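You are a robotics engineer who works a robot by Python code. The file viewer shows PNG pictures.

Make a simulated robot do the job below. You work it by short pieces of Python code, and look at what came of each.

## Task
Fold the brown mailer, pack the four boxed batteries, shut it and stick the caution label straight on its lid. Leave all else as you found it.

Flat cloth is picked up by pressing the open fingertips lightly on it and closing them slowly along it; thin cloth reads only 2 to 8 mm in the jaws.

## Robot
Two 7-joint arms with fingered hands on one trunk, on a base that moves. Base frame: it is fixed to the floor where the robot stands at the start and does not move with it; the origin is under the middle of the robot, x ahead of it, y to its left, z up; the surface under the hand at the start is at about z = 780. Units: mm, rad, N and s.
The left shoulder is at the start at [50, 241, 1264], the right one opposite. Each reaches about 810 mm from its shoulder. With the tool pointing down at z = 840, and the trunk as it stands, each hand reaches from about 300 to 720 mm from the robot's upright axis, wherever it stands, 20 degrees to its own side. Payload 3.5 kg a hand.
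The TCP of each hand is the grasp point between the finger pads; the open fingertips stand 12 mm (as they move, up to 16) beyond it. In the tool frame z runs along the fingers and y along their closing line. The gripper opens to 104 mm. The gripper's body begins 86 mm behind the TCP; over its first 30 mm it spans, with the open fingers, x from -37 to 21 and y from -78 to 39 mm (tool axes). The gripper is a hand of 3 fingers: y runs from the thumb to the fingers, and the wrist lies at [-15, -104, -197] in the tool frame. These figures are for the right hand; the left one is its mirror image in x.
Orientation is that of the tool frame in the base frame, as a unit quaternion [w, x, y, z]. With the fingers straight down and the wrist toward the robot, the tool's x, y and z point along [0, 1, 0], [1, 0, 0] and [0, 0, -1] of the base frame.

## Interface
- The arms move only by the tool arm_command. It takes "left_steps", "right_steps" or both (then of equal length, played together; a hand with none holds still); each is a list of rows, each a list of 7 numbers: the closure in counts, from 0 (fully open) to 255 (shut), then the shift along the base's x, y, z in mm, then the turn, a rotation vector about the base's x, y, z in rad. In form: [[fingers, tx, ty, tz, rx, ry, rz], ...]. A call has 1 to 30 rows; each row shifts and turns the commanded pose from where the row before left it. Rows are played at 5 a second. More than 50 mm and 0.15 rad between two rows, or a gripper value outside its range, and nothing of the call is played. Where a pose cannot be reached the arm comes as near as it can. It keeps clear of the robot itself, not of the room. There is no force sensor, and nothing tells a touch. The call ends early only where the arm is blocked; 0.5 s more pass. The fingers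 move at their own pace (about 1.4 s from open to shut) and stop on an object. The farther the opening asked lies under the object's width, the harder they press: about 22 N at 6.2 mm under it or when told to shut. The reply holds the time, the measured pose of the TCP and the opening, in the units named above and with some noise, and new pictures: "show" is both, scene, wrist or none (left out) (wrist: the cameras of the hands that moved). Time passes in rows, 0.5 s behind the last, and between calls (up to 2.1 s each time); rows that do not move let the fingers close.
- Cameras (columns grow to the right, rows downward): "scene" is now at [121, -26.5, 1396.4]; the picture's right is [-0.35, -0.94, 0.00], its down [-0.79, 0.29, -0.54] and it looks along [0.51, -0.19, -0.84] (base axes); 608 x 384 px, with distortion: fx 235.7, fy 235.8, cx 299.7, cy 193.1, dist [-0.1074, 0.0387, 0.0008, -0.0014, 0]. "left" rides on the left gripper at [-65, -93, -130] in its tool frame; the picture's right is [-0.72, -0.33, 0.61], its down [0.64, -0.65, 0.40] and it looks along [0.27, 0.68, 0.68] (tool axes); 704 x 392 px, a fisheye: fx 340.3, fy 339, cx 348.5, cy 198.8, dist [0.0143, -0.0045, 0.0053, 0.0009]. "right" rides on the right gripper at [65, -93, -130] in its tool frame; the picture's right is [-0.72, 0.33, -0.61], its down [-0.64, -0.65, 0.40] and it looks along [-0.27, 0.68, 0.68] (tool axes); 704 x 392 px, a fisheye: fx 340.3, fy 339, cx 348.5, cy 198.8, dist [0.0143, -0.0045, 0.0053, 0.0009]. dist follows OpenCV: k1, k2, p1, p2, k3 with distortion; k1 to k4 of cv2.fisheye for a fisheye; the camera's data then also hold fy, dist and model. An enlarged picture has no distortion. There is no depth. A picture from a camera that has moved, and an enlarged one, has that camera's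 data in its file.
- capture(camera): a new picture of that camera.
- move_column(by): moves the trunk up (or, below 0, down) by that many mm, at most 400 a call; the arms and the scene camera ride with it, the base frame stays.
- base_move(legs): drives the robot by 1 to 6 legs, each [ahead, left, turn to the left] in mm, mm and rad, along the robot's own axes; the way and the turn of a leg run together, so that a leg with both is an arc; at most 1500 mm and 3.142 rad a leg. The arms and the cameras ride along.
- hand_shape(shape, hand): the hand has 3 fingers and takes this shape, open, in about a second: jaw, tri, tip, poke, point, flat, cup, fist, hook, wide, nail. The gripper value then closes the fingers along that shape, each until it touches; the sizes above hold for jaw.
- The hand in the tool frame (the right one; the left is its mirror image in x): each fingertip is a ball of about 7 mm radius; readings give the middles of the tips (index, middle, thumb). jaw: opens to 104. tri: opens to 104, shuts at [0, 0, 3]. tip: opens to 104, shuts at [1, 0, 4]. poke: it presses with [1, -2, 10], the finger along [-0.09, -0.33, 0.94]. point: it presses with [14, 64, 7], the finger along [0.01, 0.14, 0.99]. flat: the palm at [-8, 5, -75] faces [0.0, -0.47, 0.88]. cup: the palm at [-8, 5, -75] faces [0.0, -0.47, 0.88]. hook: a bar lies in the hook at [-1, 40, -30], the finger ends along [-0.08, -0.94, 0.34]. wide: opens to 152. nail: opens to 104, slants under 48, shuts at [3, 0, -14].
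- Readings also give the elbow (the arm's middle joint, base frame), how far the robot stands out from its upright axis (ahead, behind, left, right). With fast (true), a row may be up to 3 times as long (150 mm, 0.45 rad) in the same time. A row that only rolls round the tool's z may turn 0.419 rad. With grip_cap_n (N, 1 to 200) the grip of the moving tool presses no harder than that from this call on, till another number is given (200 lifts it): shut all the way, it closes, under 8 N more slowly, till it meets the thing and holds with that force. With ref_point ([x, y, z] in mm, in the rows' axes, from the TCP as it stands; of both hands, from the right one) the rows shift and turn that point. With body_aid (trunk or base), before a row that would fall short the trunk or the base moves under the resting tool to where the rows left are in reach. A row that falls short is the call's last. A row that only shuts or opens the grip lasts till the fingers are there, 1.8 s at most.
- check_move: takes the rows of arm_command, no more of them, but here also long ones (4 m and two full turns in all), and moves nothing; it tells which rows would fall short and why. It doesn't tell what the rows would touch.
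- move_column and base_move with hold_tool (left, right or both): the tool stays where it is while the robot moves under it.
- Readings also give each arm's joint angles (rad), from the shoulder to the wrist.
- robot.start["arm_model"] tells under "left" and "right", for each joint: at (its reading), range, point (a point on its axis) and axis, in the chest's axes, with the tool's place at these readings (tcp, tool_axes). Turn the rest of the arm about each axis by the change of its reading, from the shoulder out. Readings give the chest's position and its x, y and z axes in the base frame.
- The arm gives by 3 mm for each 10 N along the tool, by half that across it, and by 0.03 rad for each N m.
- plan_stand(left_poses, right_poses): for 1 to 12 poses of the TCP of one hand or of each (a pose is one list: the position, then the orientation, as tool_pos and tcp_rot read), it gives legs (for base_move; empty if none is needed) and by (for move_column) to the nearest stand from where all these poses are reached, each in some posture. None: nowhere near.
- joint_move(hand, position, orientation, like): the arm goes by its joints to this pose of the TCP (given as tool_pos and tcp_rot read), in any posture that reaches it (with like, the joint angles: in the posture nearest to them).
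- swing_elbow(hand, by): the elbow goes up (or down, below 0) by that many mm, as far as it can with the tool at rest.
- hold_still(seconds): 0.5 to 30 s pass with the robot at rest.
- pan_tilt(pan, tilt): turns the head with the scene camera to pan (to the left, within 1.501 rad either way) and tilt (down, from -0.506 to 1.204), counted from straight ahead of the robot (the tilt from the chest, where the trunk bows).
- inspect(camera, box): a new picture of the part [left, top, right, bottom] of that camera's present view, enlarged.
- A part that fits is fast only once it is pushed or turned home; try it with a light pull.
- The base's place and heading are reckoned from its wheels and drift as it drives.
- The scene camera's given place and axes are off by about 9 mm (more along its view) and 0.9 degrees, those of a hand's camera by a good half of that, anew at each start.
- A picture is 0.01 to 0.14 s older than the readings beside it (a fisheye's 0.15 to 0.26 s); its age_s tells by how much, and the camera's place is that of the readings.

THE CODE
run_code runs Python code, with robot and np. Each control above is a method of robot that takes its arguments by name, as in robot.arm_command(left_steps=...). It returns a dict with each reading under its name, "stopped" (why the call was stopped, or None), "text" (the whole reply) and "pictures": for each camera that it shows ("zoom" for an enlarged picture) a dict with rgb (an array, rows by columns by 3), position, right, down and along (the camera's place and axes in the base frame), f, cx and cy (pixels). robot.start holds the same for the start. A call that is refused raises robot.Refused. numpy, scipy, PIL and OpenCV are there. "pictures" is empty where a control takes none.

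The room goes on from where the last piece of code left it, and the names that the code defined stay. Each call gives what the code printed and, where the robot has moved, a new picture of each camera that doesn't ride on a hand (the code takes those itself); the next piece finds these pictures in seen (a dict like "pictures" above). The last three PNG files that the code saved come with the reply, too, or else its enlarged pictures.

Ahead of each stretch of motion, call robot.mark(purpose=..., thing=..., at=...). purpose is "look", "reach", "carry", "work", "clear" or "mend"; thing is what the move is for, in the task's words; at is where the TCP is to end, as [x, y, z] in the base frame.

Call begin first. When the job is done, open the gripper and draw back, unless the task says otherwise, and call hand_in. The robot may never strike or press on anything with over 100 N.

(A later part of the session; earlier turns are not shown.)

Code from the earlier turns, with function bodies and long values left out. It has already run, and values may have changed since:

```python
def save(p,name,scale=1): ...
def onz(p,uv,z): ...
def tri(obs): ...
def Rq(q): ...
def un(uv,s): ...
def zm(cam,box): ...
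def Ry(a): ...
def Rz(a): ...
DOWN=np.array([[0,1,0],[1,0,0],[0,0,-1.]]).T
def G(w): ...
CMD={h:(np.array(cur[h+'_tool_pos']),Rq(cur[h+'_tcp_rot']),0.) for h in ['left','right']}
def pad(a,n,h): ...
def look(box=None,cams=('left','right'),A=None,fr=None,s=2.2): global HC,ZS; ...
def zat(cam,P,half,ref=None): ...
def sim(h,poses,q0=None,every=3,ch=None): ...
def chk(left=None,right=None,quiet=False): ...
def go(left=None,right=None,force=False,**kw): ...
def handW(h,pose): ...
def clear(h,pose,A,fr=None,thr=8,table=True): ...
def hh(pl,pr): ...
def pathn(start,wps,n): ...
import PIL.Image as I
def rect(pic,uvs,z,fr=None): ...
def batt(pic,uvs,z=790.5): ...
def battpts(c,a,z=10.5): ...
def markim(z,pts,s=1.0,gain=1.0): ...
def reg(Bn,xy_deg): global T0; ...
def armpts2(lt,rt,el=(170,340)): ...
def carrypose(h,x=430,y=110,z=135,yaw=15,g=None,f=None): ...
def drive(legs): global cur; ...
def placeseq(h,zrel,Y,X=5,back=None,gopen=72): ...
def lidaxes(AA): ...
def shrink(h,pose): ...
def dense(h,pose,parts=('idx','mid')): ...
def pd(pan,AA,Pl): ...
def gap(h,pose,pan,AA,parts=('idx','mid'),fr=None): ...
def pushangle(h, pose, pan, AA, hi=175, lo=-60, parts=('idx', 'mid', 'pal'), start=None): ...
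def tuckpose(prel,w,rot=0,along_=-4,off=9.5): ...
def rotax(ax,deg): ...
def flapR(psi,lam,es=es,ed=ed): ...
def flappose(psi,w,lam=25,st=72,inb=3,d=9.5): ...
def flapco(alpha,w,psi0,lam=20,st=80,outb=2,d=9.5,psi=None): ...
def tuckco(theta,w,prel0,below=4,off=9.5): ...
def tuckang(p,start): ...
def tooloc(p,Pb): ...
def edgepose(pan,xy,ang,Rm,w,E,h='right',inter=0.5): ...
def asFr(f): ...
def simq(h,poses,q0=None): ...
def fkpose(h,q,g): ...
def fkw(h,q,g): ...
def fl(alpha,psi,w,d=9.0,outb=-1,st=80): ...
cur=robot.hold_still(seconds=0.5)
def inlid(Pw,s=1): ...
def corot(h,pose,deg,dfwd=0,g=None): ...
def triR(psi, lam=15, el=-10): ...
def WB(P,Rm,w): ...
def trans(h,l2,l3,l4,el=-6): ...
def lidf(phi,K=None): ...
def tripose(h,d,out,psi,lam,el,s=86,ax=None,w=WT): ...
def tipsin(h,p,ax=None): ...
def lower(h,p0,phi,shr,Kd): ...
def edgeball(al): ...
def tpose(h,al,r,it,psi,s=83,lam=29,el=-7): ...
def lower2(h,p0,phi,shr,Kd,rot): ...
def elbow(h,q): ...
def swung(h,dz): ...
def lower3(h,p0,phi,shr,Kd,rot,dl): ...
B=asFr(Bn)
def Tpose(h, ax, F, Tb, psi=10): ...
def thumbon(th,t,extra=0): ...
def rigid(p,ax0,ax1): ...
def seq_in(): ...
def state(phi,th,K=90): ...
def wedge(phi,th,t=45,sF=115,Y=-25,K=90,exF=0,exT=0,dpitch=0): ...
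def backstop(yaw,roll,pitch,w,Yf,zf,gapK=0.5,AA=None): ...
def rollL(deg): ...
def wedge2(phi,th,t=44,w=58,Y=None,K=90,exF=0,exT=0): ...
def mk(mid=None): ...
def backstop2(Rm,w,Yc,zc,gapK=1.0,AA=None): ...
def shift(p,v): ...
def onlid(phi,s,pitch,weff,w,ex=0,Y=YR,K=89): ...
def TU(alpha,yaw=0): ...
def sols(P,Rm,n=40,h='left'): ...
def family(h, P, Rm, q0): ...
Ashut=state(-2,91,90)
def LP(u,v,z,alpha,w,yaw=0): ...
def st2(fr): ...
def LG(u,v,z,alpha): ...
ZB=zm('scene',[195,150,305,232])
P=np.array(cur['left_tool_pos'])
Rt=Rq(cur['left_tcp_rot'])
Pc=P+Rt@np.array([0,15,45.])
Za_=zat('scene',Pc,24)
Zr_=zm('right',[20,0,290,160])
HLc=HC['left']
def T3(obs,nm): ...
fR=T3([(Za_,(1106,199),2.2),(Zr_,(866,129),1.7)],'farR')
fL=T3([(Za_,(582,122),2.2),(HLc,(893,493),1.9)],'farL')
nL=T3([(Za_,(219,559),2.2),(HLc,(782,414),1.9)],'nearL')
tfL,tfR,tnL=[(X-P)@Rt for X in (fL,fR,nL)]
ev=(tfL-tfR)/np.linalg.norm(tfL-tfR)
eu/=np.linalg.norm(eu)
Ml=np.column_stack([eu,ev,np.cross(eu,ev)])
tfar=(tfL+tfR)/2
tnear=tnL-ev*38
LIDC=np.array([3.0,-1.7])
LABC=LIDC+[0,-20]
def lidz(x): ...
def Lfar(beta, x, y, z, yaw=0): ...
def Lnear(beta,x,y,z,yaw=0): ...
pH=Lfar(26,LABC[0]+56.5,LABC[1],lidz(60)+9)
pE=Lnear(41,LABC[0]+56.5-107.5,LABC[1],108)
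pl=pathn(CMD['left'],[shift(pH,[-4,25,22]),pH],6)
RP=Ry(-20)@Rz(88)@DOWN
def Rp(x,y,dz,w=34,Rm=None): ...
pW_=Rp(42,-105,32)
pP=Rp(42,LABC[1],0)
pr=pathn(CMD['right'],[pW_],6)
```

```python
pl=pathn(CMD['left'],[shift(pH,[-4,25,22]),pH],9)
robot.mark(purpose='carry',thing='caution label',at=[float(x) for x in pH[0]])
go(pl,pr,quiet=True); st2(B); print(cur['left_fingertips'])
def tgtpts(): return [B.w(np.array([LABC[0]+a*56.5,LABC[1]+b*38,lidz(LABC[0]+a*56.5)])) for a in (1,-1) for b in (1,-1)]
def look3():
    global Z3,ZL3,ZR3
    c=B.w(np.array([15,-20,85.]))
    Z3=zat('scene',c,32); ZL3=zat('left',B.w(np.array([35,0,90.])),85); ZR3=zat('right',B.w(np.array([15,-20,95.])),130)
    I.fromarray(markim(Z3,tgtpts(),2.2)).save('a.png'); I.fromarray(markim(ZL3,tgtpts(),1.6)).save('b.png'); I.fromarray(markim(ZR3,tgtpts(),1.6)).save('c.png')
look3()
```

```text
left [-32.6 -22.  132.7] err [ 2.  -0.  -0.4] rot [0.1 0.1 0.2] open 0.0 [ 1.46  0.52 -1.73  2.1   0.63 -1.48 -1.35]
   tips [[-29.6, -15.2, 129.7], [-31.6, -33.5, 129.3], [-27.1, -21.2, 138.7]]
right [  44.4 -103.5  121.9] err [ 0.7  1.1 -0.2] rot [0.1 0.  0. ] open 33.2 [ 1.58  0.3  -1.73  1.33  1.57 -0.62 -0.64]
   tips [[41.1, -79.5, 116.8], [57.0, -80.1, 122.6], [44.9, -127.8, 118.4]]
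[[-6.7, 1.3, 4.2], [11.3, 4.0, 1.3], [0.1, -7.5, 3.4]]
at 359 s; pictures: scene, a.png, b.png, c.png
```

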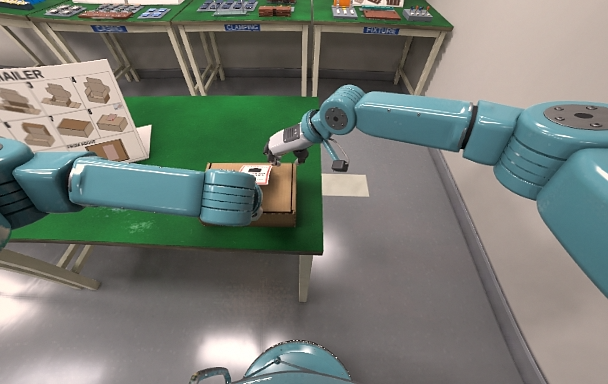

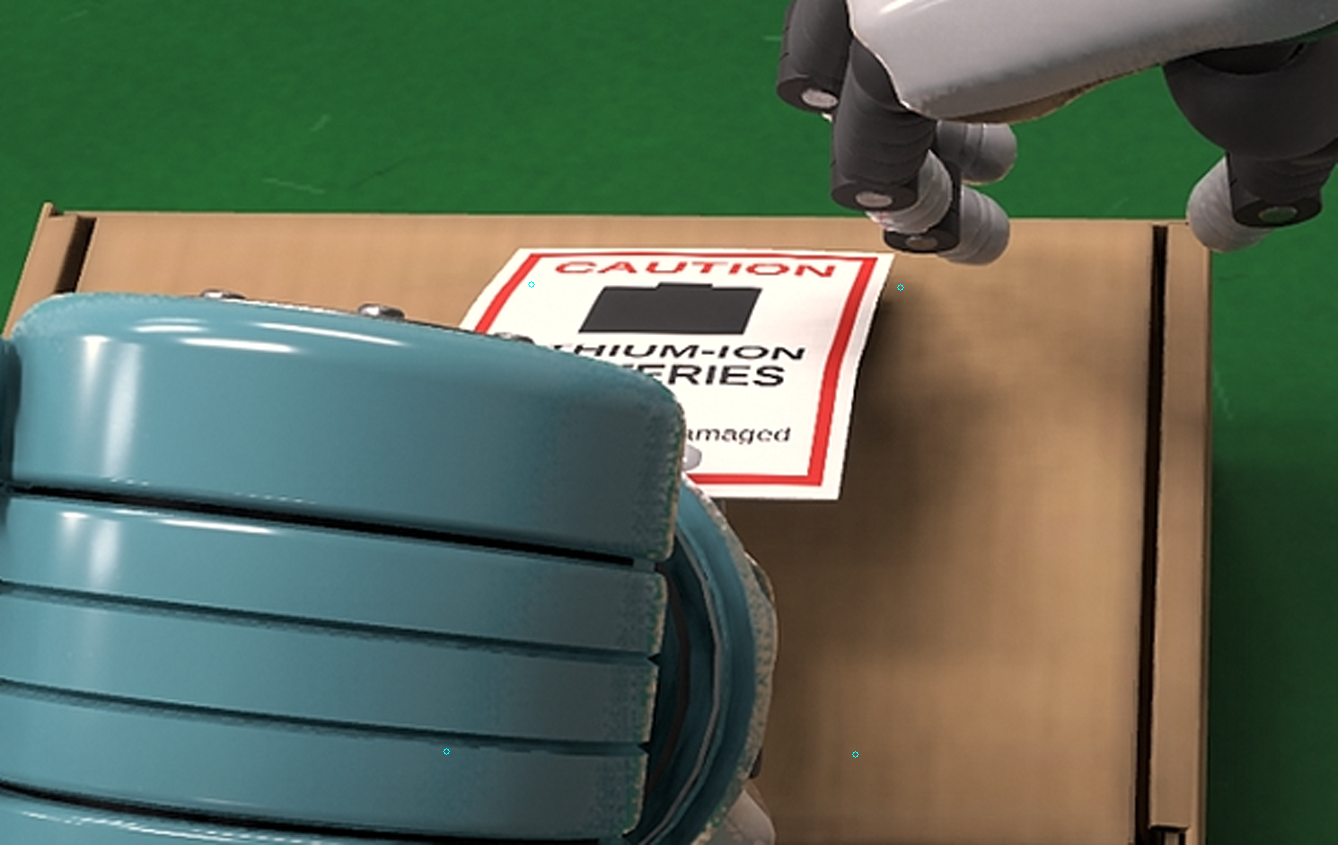

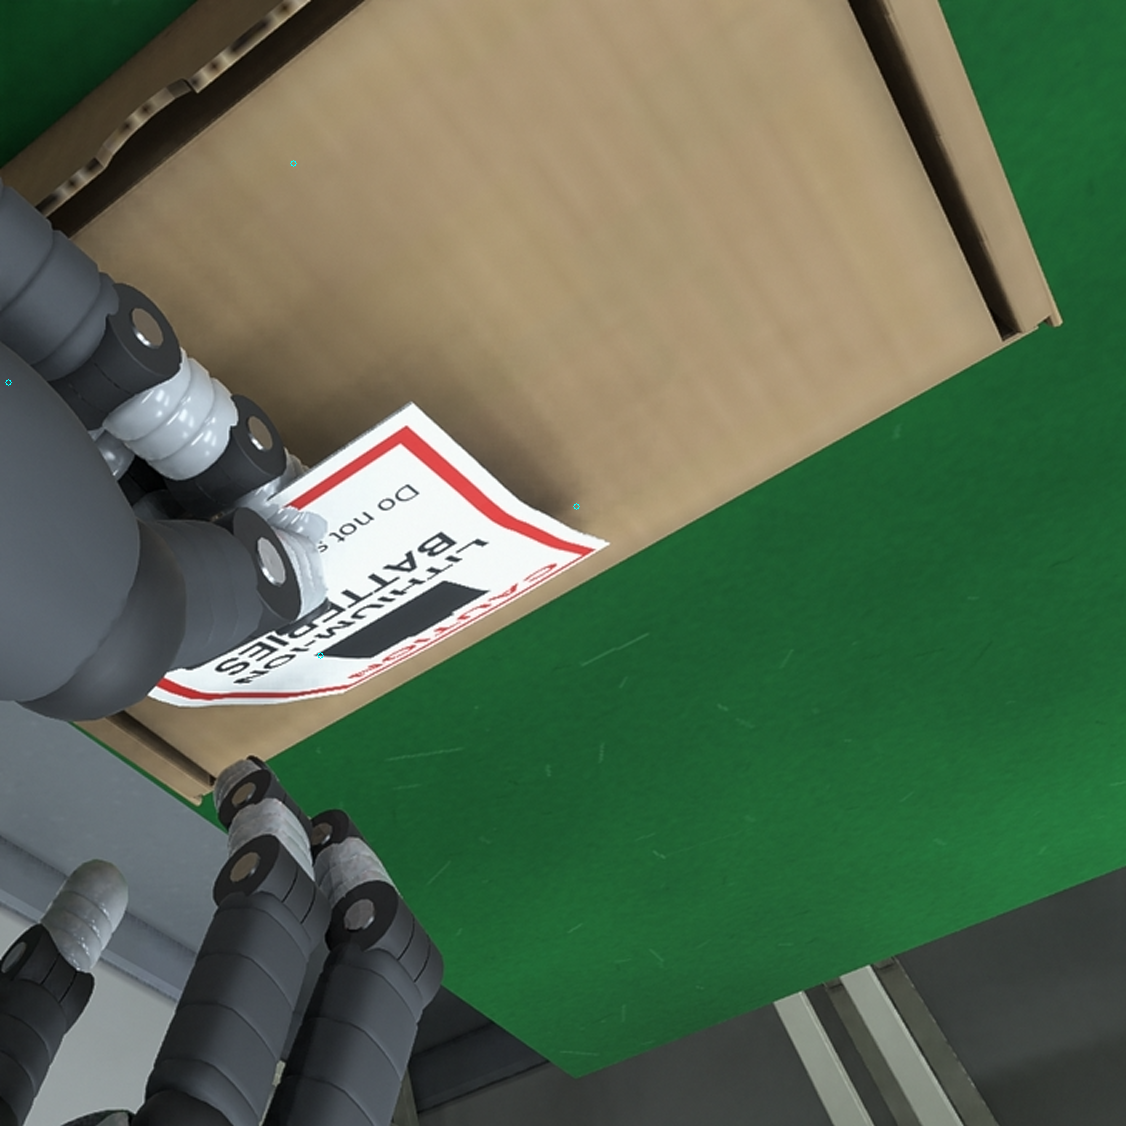

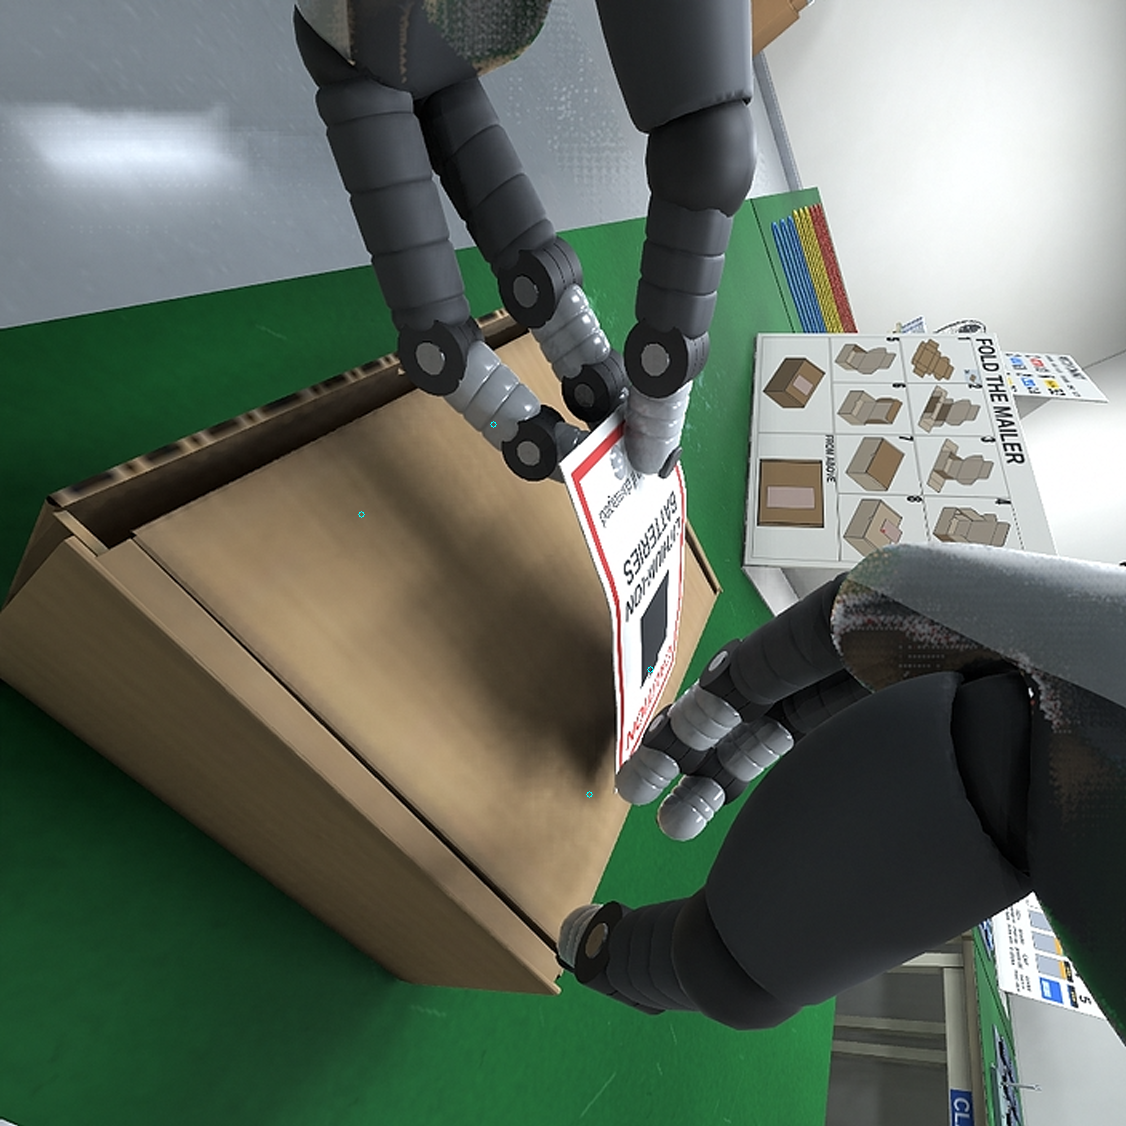

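```python
P=np.array(cur['left_tool_pos']);Rt=Rq(cur['left_tcp_rot'])
fL=T3([(Z3,(519,249),2.2),(ZL3,(609,545),1.6)],'farL')
fR=T3([(Z3,(895,254),2.2),(ZL3,(345,693),1.6),(ZR3,(616,795),1.6)],'farR')
T3([(Z3,(895,254),2.2),(ZL3,(345,693),1.6)],'farR s+l')
nR=T3([(Z3,(838,498),2.2),(ZR3,(559,463),1.6)],'nearR')
T3([(Z3,(78,214),2.2),(ZL3,(1003,341),1.6)],'(side wall)');T3([(Z3,(96,218),2.2),(ZL3,(1003,341),1.6)],'lid backL')
T3([(Z3,(1153,225),2.2),(ZR3,(560,945),1.6)],'lid backR')
for nm,uv in [('backL',(96,218)),('backR',(1153,225)),]: print(nm,B.l(onz(Z3,un(uv,2.2),859)).round(1))
for nm,uv,z in [('farL',(519,249),87),('farR',(895,254),87)]: print(nm,B.l(onz(Z3,un(uv,2.2),780+z)).round(1))
print('nearL by left cam',B.l(onz(ZL3,un((412,402),1.6),nR[2])).round(1))
```

```text
farL B [61.2 17.6 89.8] tool [-33.9   8.  104.9] [1.8 1.8]
farR B [ 63.5 -58.2  87.2] tool [ 41.5  16.6 103.1] [2.4 2.  0.4]
farR s+l B [ 64.5 -58.6  86. ] tool [ 41.9  17.5 104.4] [2.1 2.1]
nearR B [-41.5 -61.9 137.9] tool [ 39.1   1.5 -12.6] [0.7 0.7]
(side wall) B [ 62.9 105.7  94.7] tool [-120.9   -5.2  110.5] [0. 0.]
lid backL B [ 70.4 107.3  87.1] tool [-122.4   -0.5  120.2] [1.5 1.5]
lid backR B [  74.2 -111.6   81.5] tool [ 95.2  23.6 111.6] [0.3 0.3]
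backL [ 76.5 109.9  79. ]
backR [  77.  -111.5   79. ]
farL [61.4 17.5 87. ]
farR [ 60.8 -59.4  87. ]
nearL by left cam [-38.8  16.5 137.9]
at 359 s; pictures: none, as the robot has not moved
```

```python
pl=[Lnear(26,-42.6,-21.4,131),Lnear(27,-43.2,-21.3,126.5),Lnear(32,-46,-21.2,120),Lnear(37,-48.4,-21.2,113.5),Lnear(41,-49.8,-21.2,108)]
for p in pl: print(B.l(p[0]).round(1),clear('left',p,Ashut,B,thr=10))
robot.mark(purpose='carry',thing='caution label',at=[float(x) for x in pl[-1][0]])
go(pl,None,quiet=True); st2(B); print(cur['left_fingertips'])
look3()
```

```text
[-36.6 -20.7 127.8] []
[-37.2 -20.6 123.2] []
[-40.3 -20.5 116.2] []
[-43.1 -20.5 109.2] ['F-:mid2 8']
[-44.8 -20.5 103.4] ['F+:mid1 5']
left [-44.  -19.6 103.5] err [0.7 1.  0.1] rot [ 0.   0.1 -0.1] open 0.0 [ 1.45  0.51 -1.67  1.97  0.93 -1.43 -1.5 ]
   tips [[-41.9, -12.8, 99.8], [-44.0, -31.1, 99.9], [-36.9, -17.8, 109.1]]
right [  44.3 -103.5  121.9] err [ 0.6  1.1 -0.2] rot [-0.  -0.1 -0.1] open 33.2 [ 1.58  0.3  -1.73  1.33  1.57 -0.62 -0.64]
   tips [[41.1, -79.5, 116.7], [56.9, -80.1, 122.6], [44.8, -127.8, 118.5]]
[[-6.7, 1.3, 4.2], [11.3, 4.0, 1.3], [-0.8, -8.7, 3.0]]
at 360 s; pictures: scene, a.png, b.png, c.png
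```

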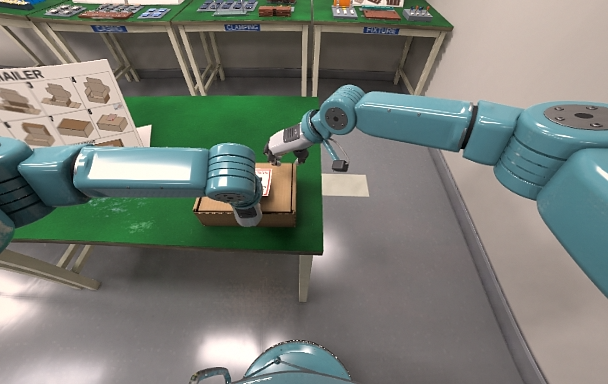

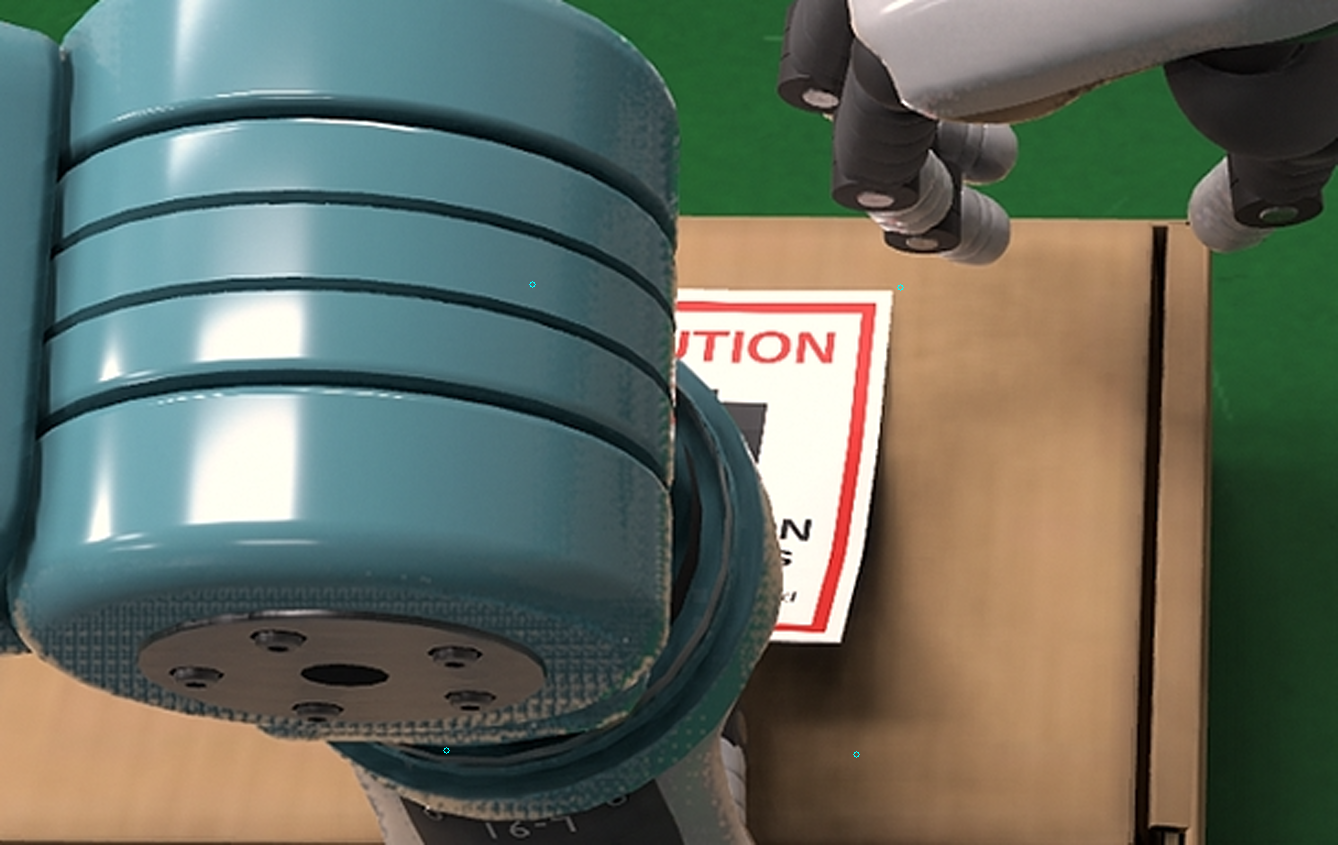

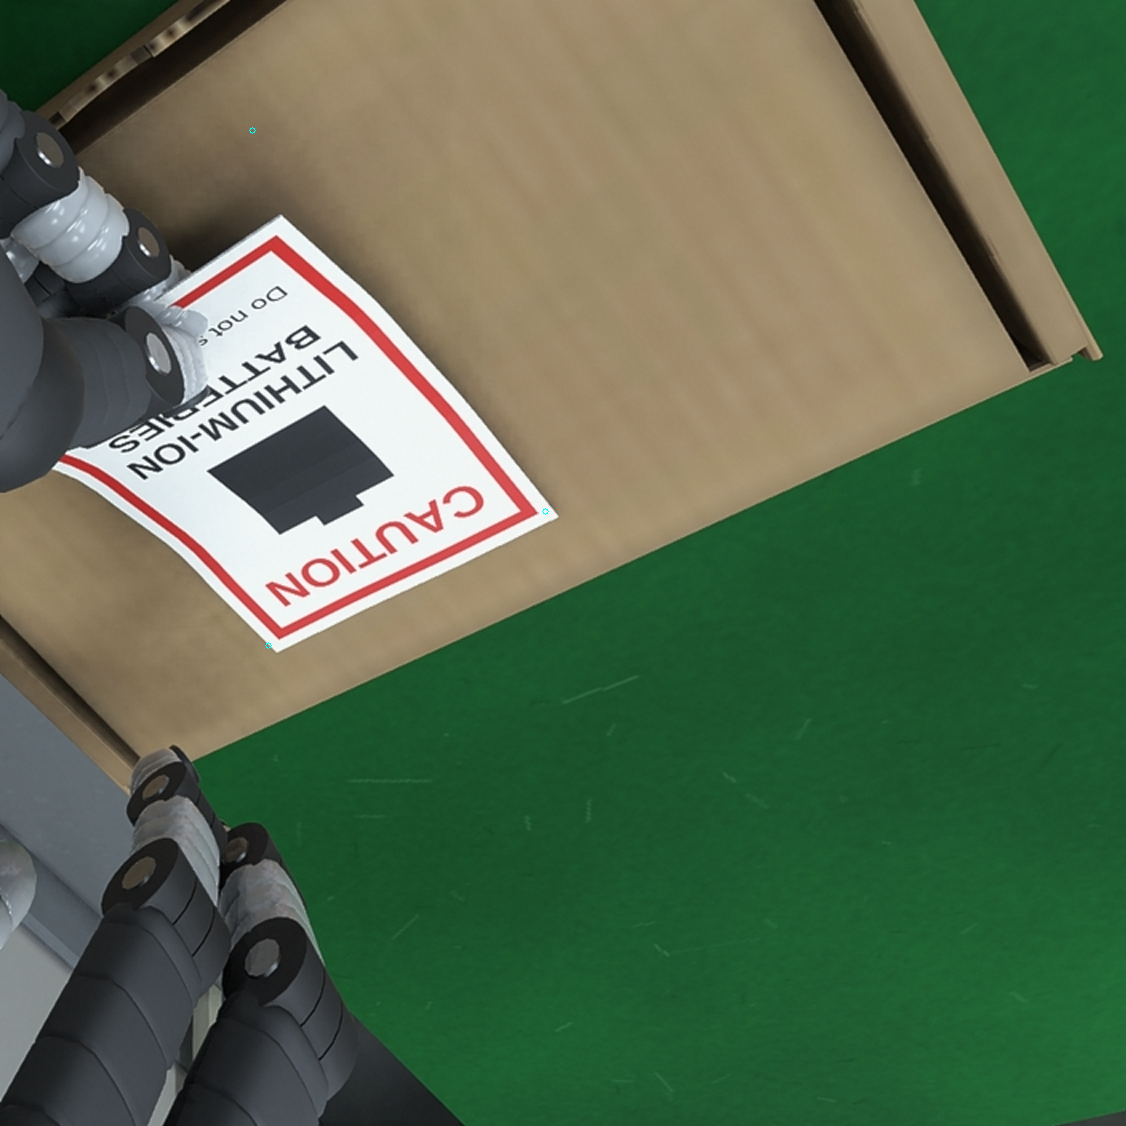

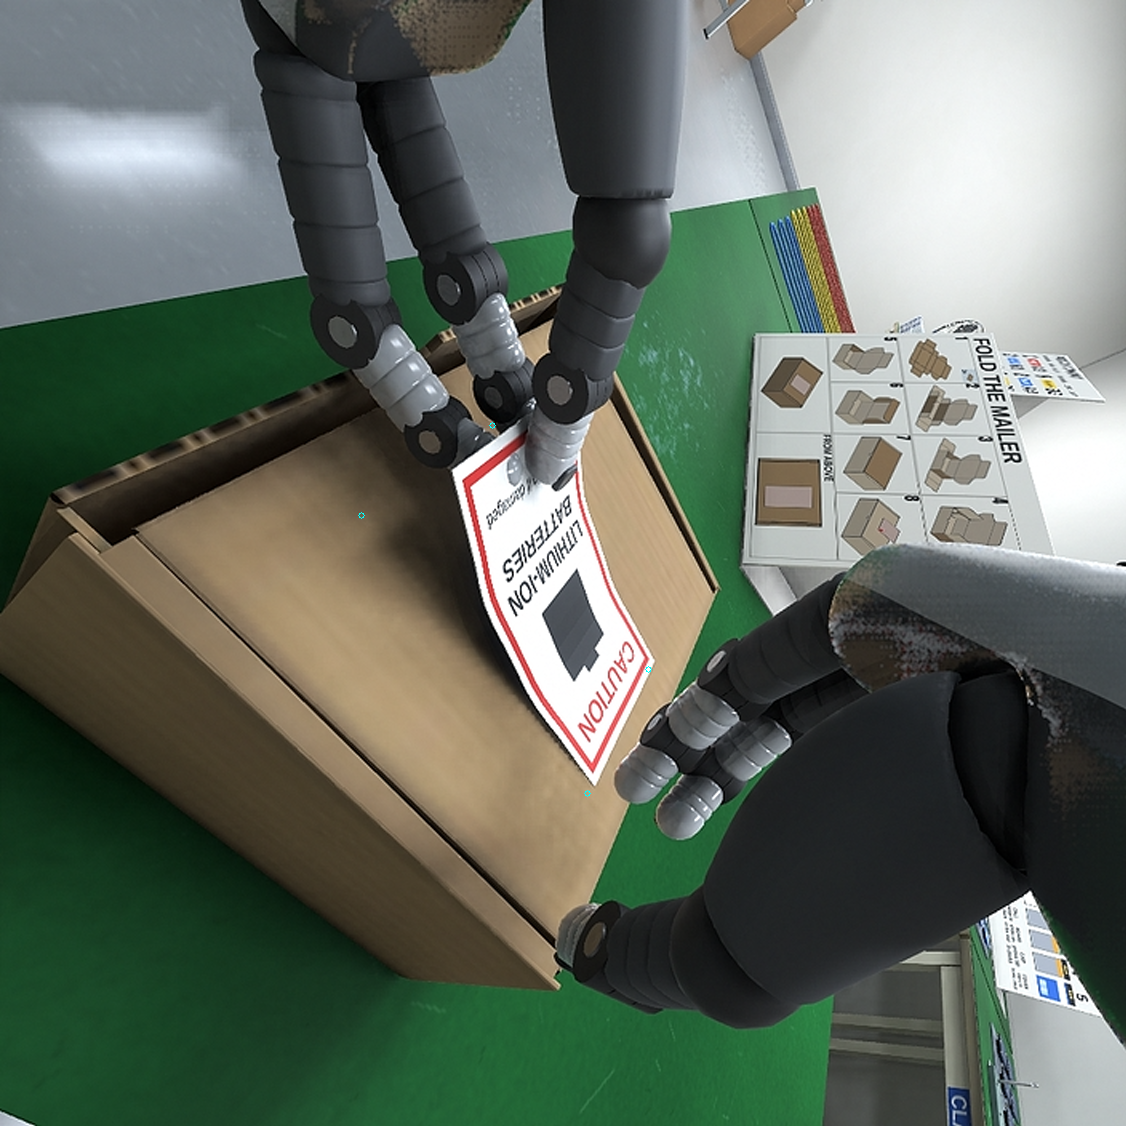

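```python
a=B.l(onz(ZL3,un((558,516),1.6),858.6)); b=B.l(onz(ZL3,un((277,652),1.6),858.6)); c=B.l(onz(ZL3,un((1030,372),1.6),859)); d=B.l(onz(ZL3,un((200,758),1.6),859))
print(a.round(1),b.round(1),'label',np.degrees(np.arctan2(-(a-b)[0],(a-b)[1])).round(2),'hinge',np.degrees(np.arctan2(-(c-d)[0],(c-d)[1])).round(2),c.round(1),d.round(1))
YL=-20.0
pr=[Rp(43,-65,30),Rp(44,-30,20),Rp(44,YL,8),Rp(44,YL,1.5),Rp(44,YL,-2)]
print([hh(CMD['left'],p)[0] for p in pr])
robot.mark(purpose='work',thing='caution label, pressed onto the lid',at=[float(x) for x in pr[-1][0]])
go(None,pr,quiet=True); st2(B)
look3()
```

```text
[62.3 18.  78.6] [ 62.4 -59.2  78.6] label 0.12 hinge 0.6 [ 80.4 110.9  79. ] [ 82.6 -98.5  79. ]
[56, 53, 48, 48, 45]
left [-43.9 -19.4 103.4] err [0.9 1.1 0. ] rot [ 0.1 -0.1  0.1] open 0.0 [ 1.45  0.51 -1.67  1.97  0.92 -1.43 -1.5 ]
   tips [[-41.7, -12.6, 99.7], [-43.8, -30.9, 99.8], [-36.7, -17.7, 109.0]]
right [ 44.6 -18.2  92.9] err [-1.2  1.4  4.8] rot [ 0.5 -0.3 -0. ] open 33.3 [ 1.5   0.01 -1.72  1.02  1.56 -0.6  -0.66]
   tips [[41.3, 6.1, 87.5], [57.1, 5.2, 93.8], [44.5, -43.2, 90.2]]
at 361 s; pictures: scene, a.png, b.png, c.png
```

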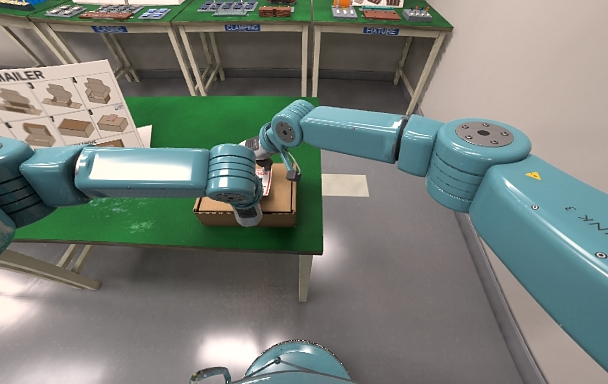

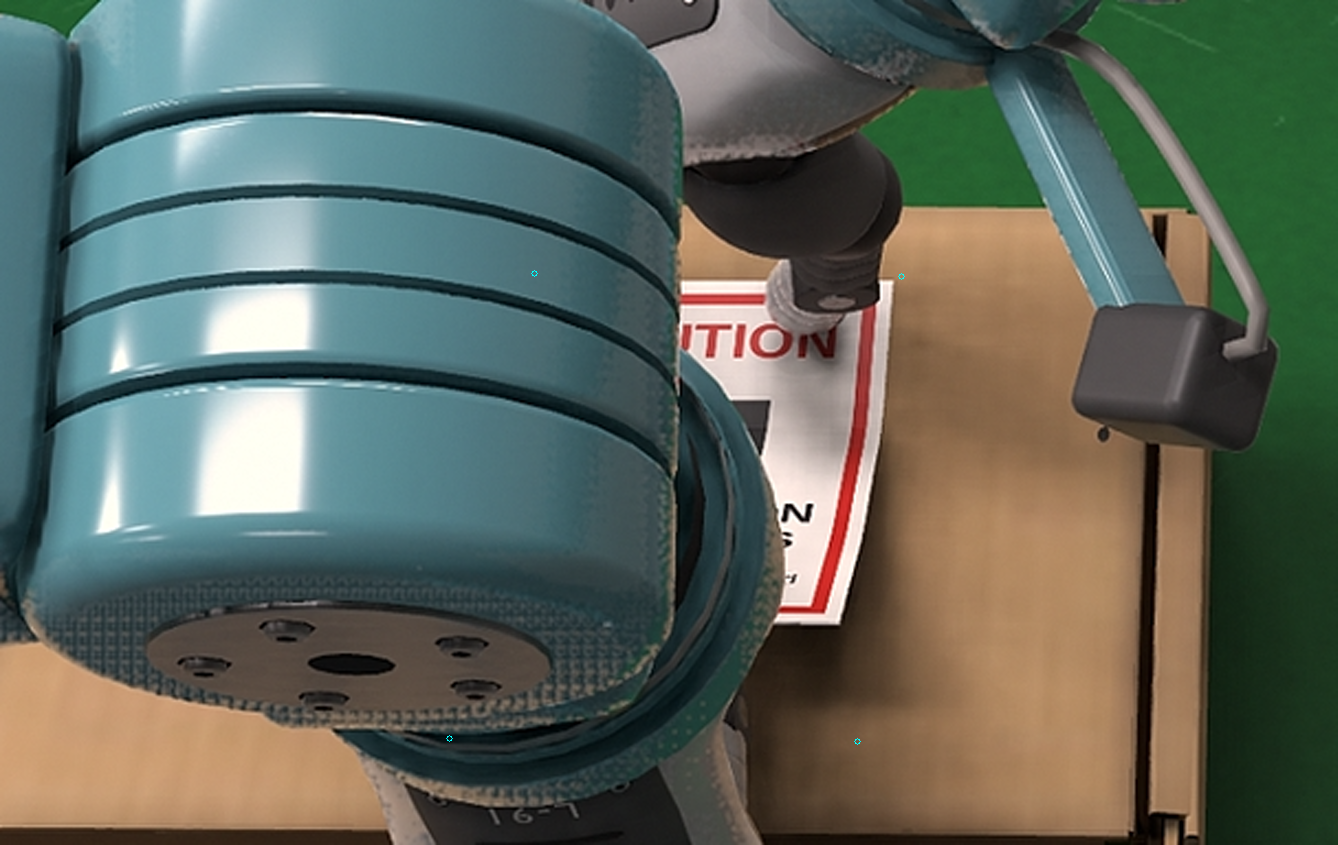

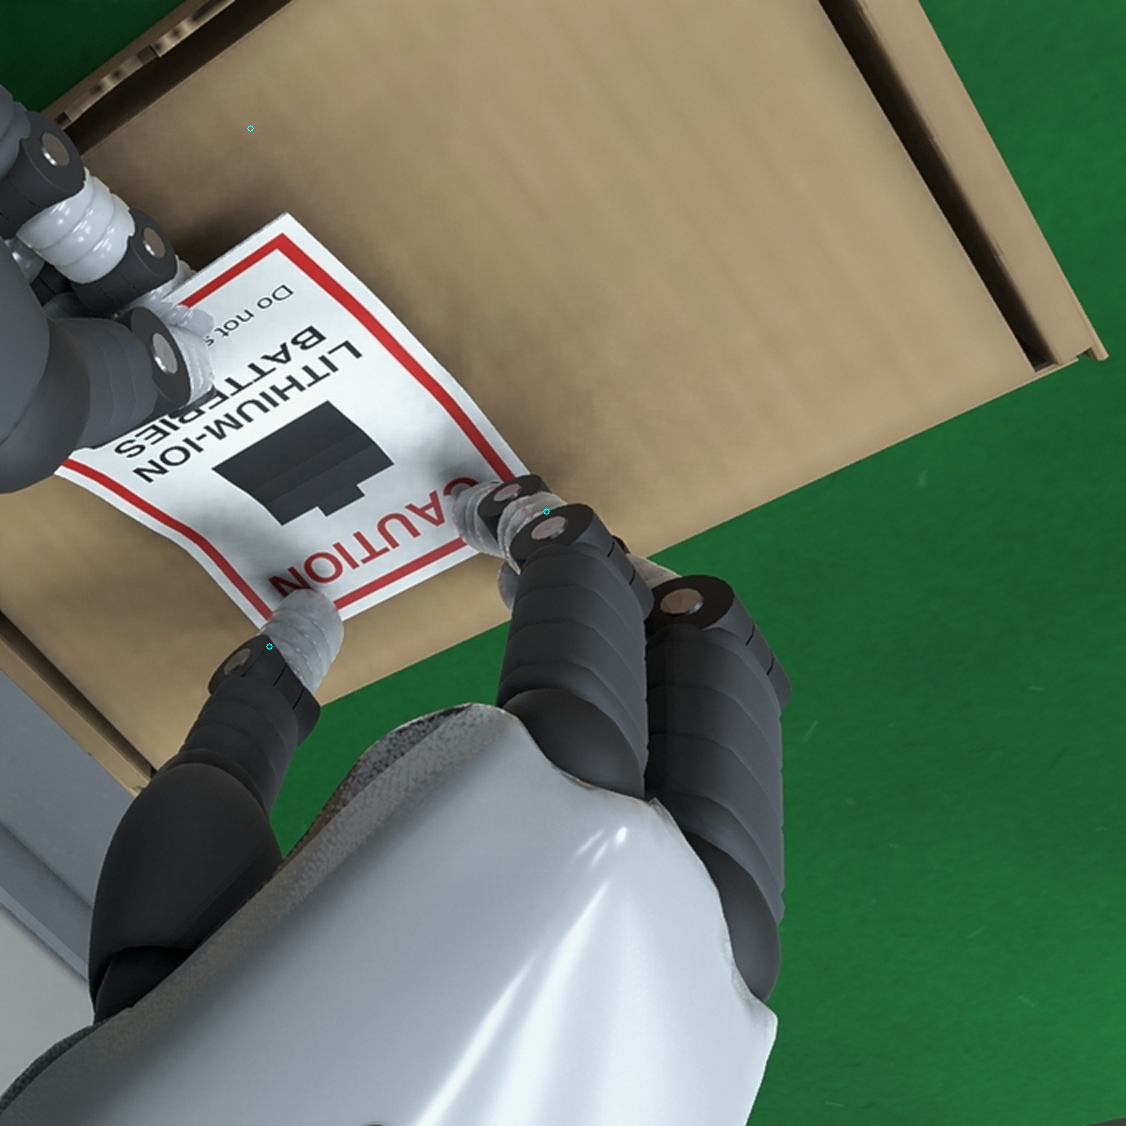

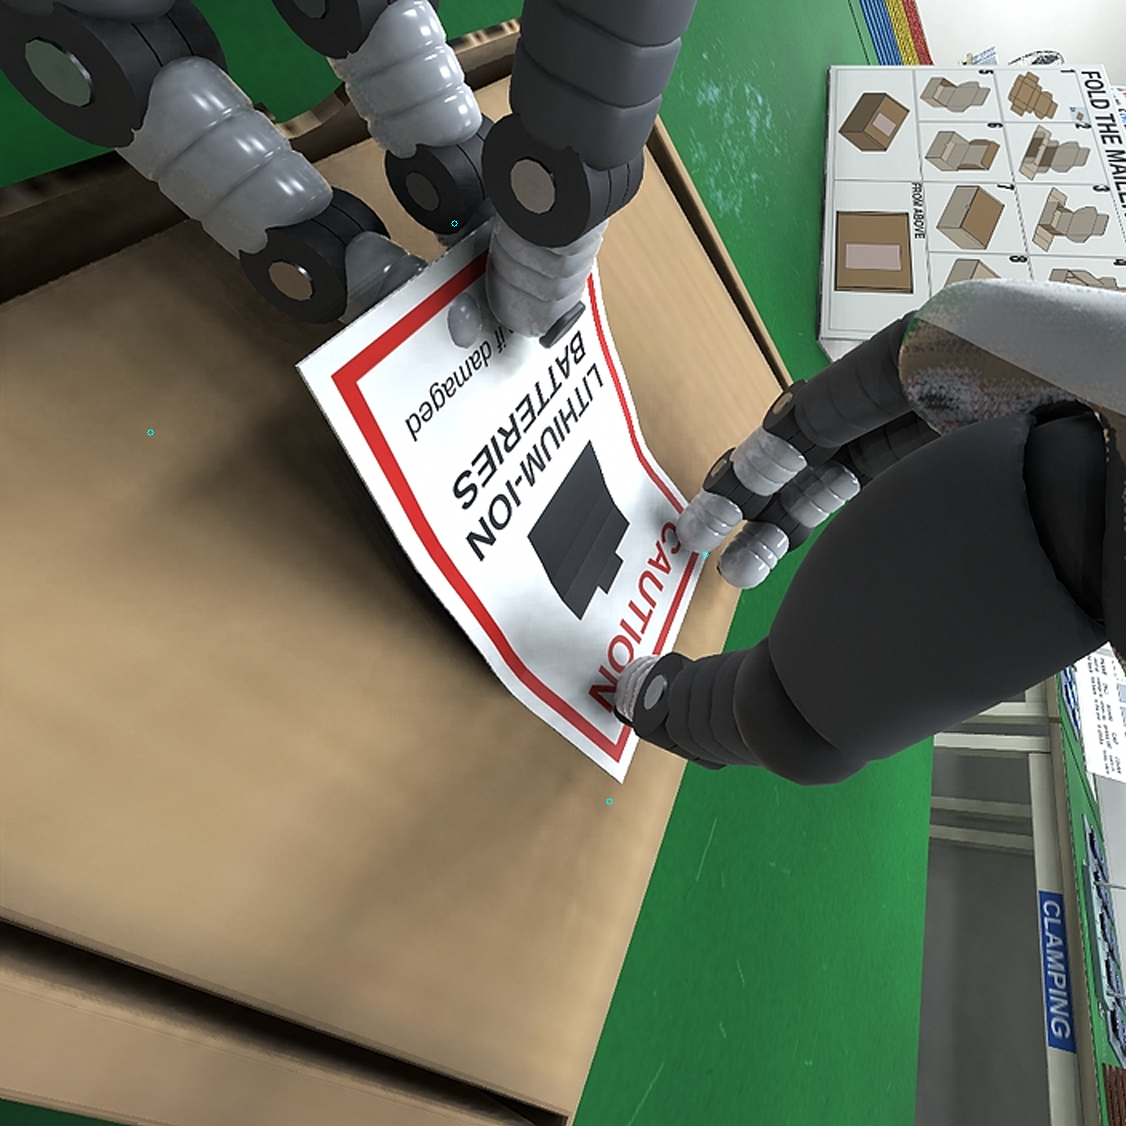

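```python
p0=CMD['left']
def sg(p,v,w): 
    q=shift(p,v); return (q[0],q[1],G(w))
pl=[sg(p0,[0,0,0],15),sg(p0,[-6,0,1.5],15),sg(p0,[-15,0,2.5],15),sg(p0,[-27,0,4],15),sg(p0,[-45,4,10],15)]
for p in pl: print(clear('left',p,Ashut,B,thr=10))
robot.mark(purpose='clear',thing='caution label',at=[float(x) for x in pl[-1][0]])
go(pl,None,quiet=True); st2(B); print(cur['left_fingertips'])
look3()
```

```text
['F-:mid1 3', 'lid-:mid1 7', 'tuck-:mid1 7']
['F+:mid1 4', 'lid-:mid1 8', 'tuck+:mid1 8']
['F+:mid1 5']
['F+:idx0 7']
[]
left [-90.8 -14.7 114.2] err [-1.   1.8  0.8] rot [ 0.2 -0.   0.2] open 15.7 [ 1.44  0.55 -1.68  2.16  0.9  -1.52 -1.38]
   tips [[-96.6, -10.2, 98.7], [-94.2, -26.6, 100.0], [-80.5, -13.3, 125.2]]
right [ 43.9 -19.5  92.6] err [-1.9  0.1  4.5] rot [ 0.8 -0.  -0.1] open 33.4 [ 1.5   0.01 -1.72  1.03  1.56 -0.6  -0.66]
   tips [[40.4, 4.8, 87.2], [56.5, 3.9, 93.6], [43.8, -44.6, 89.8]]
[[-5.7, 15.7, 3.9], [10.9, 14.8, 4.2], [0.1, -14.9, 2.7]]
at 364 s; pictures: scene, a.png, b.png, c.png
```

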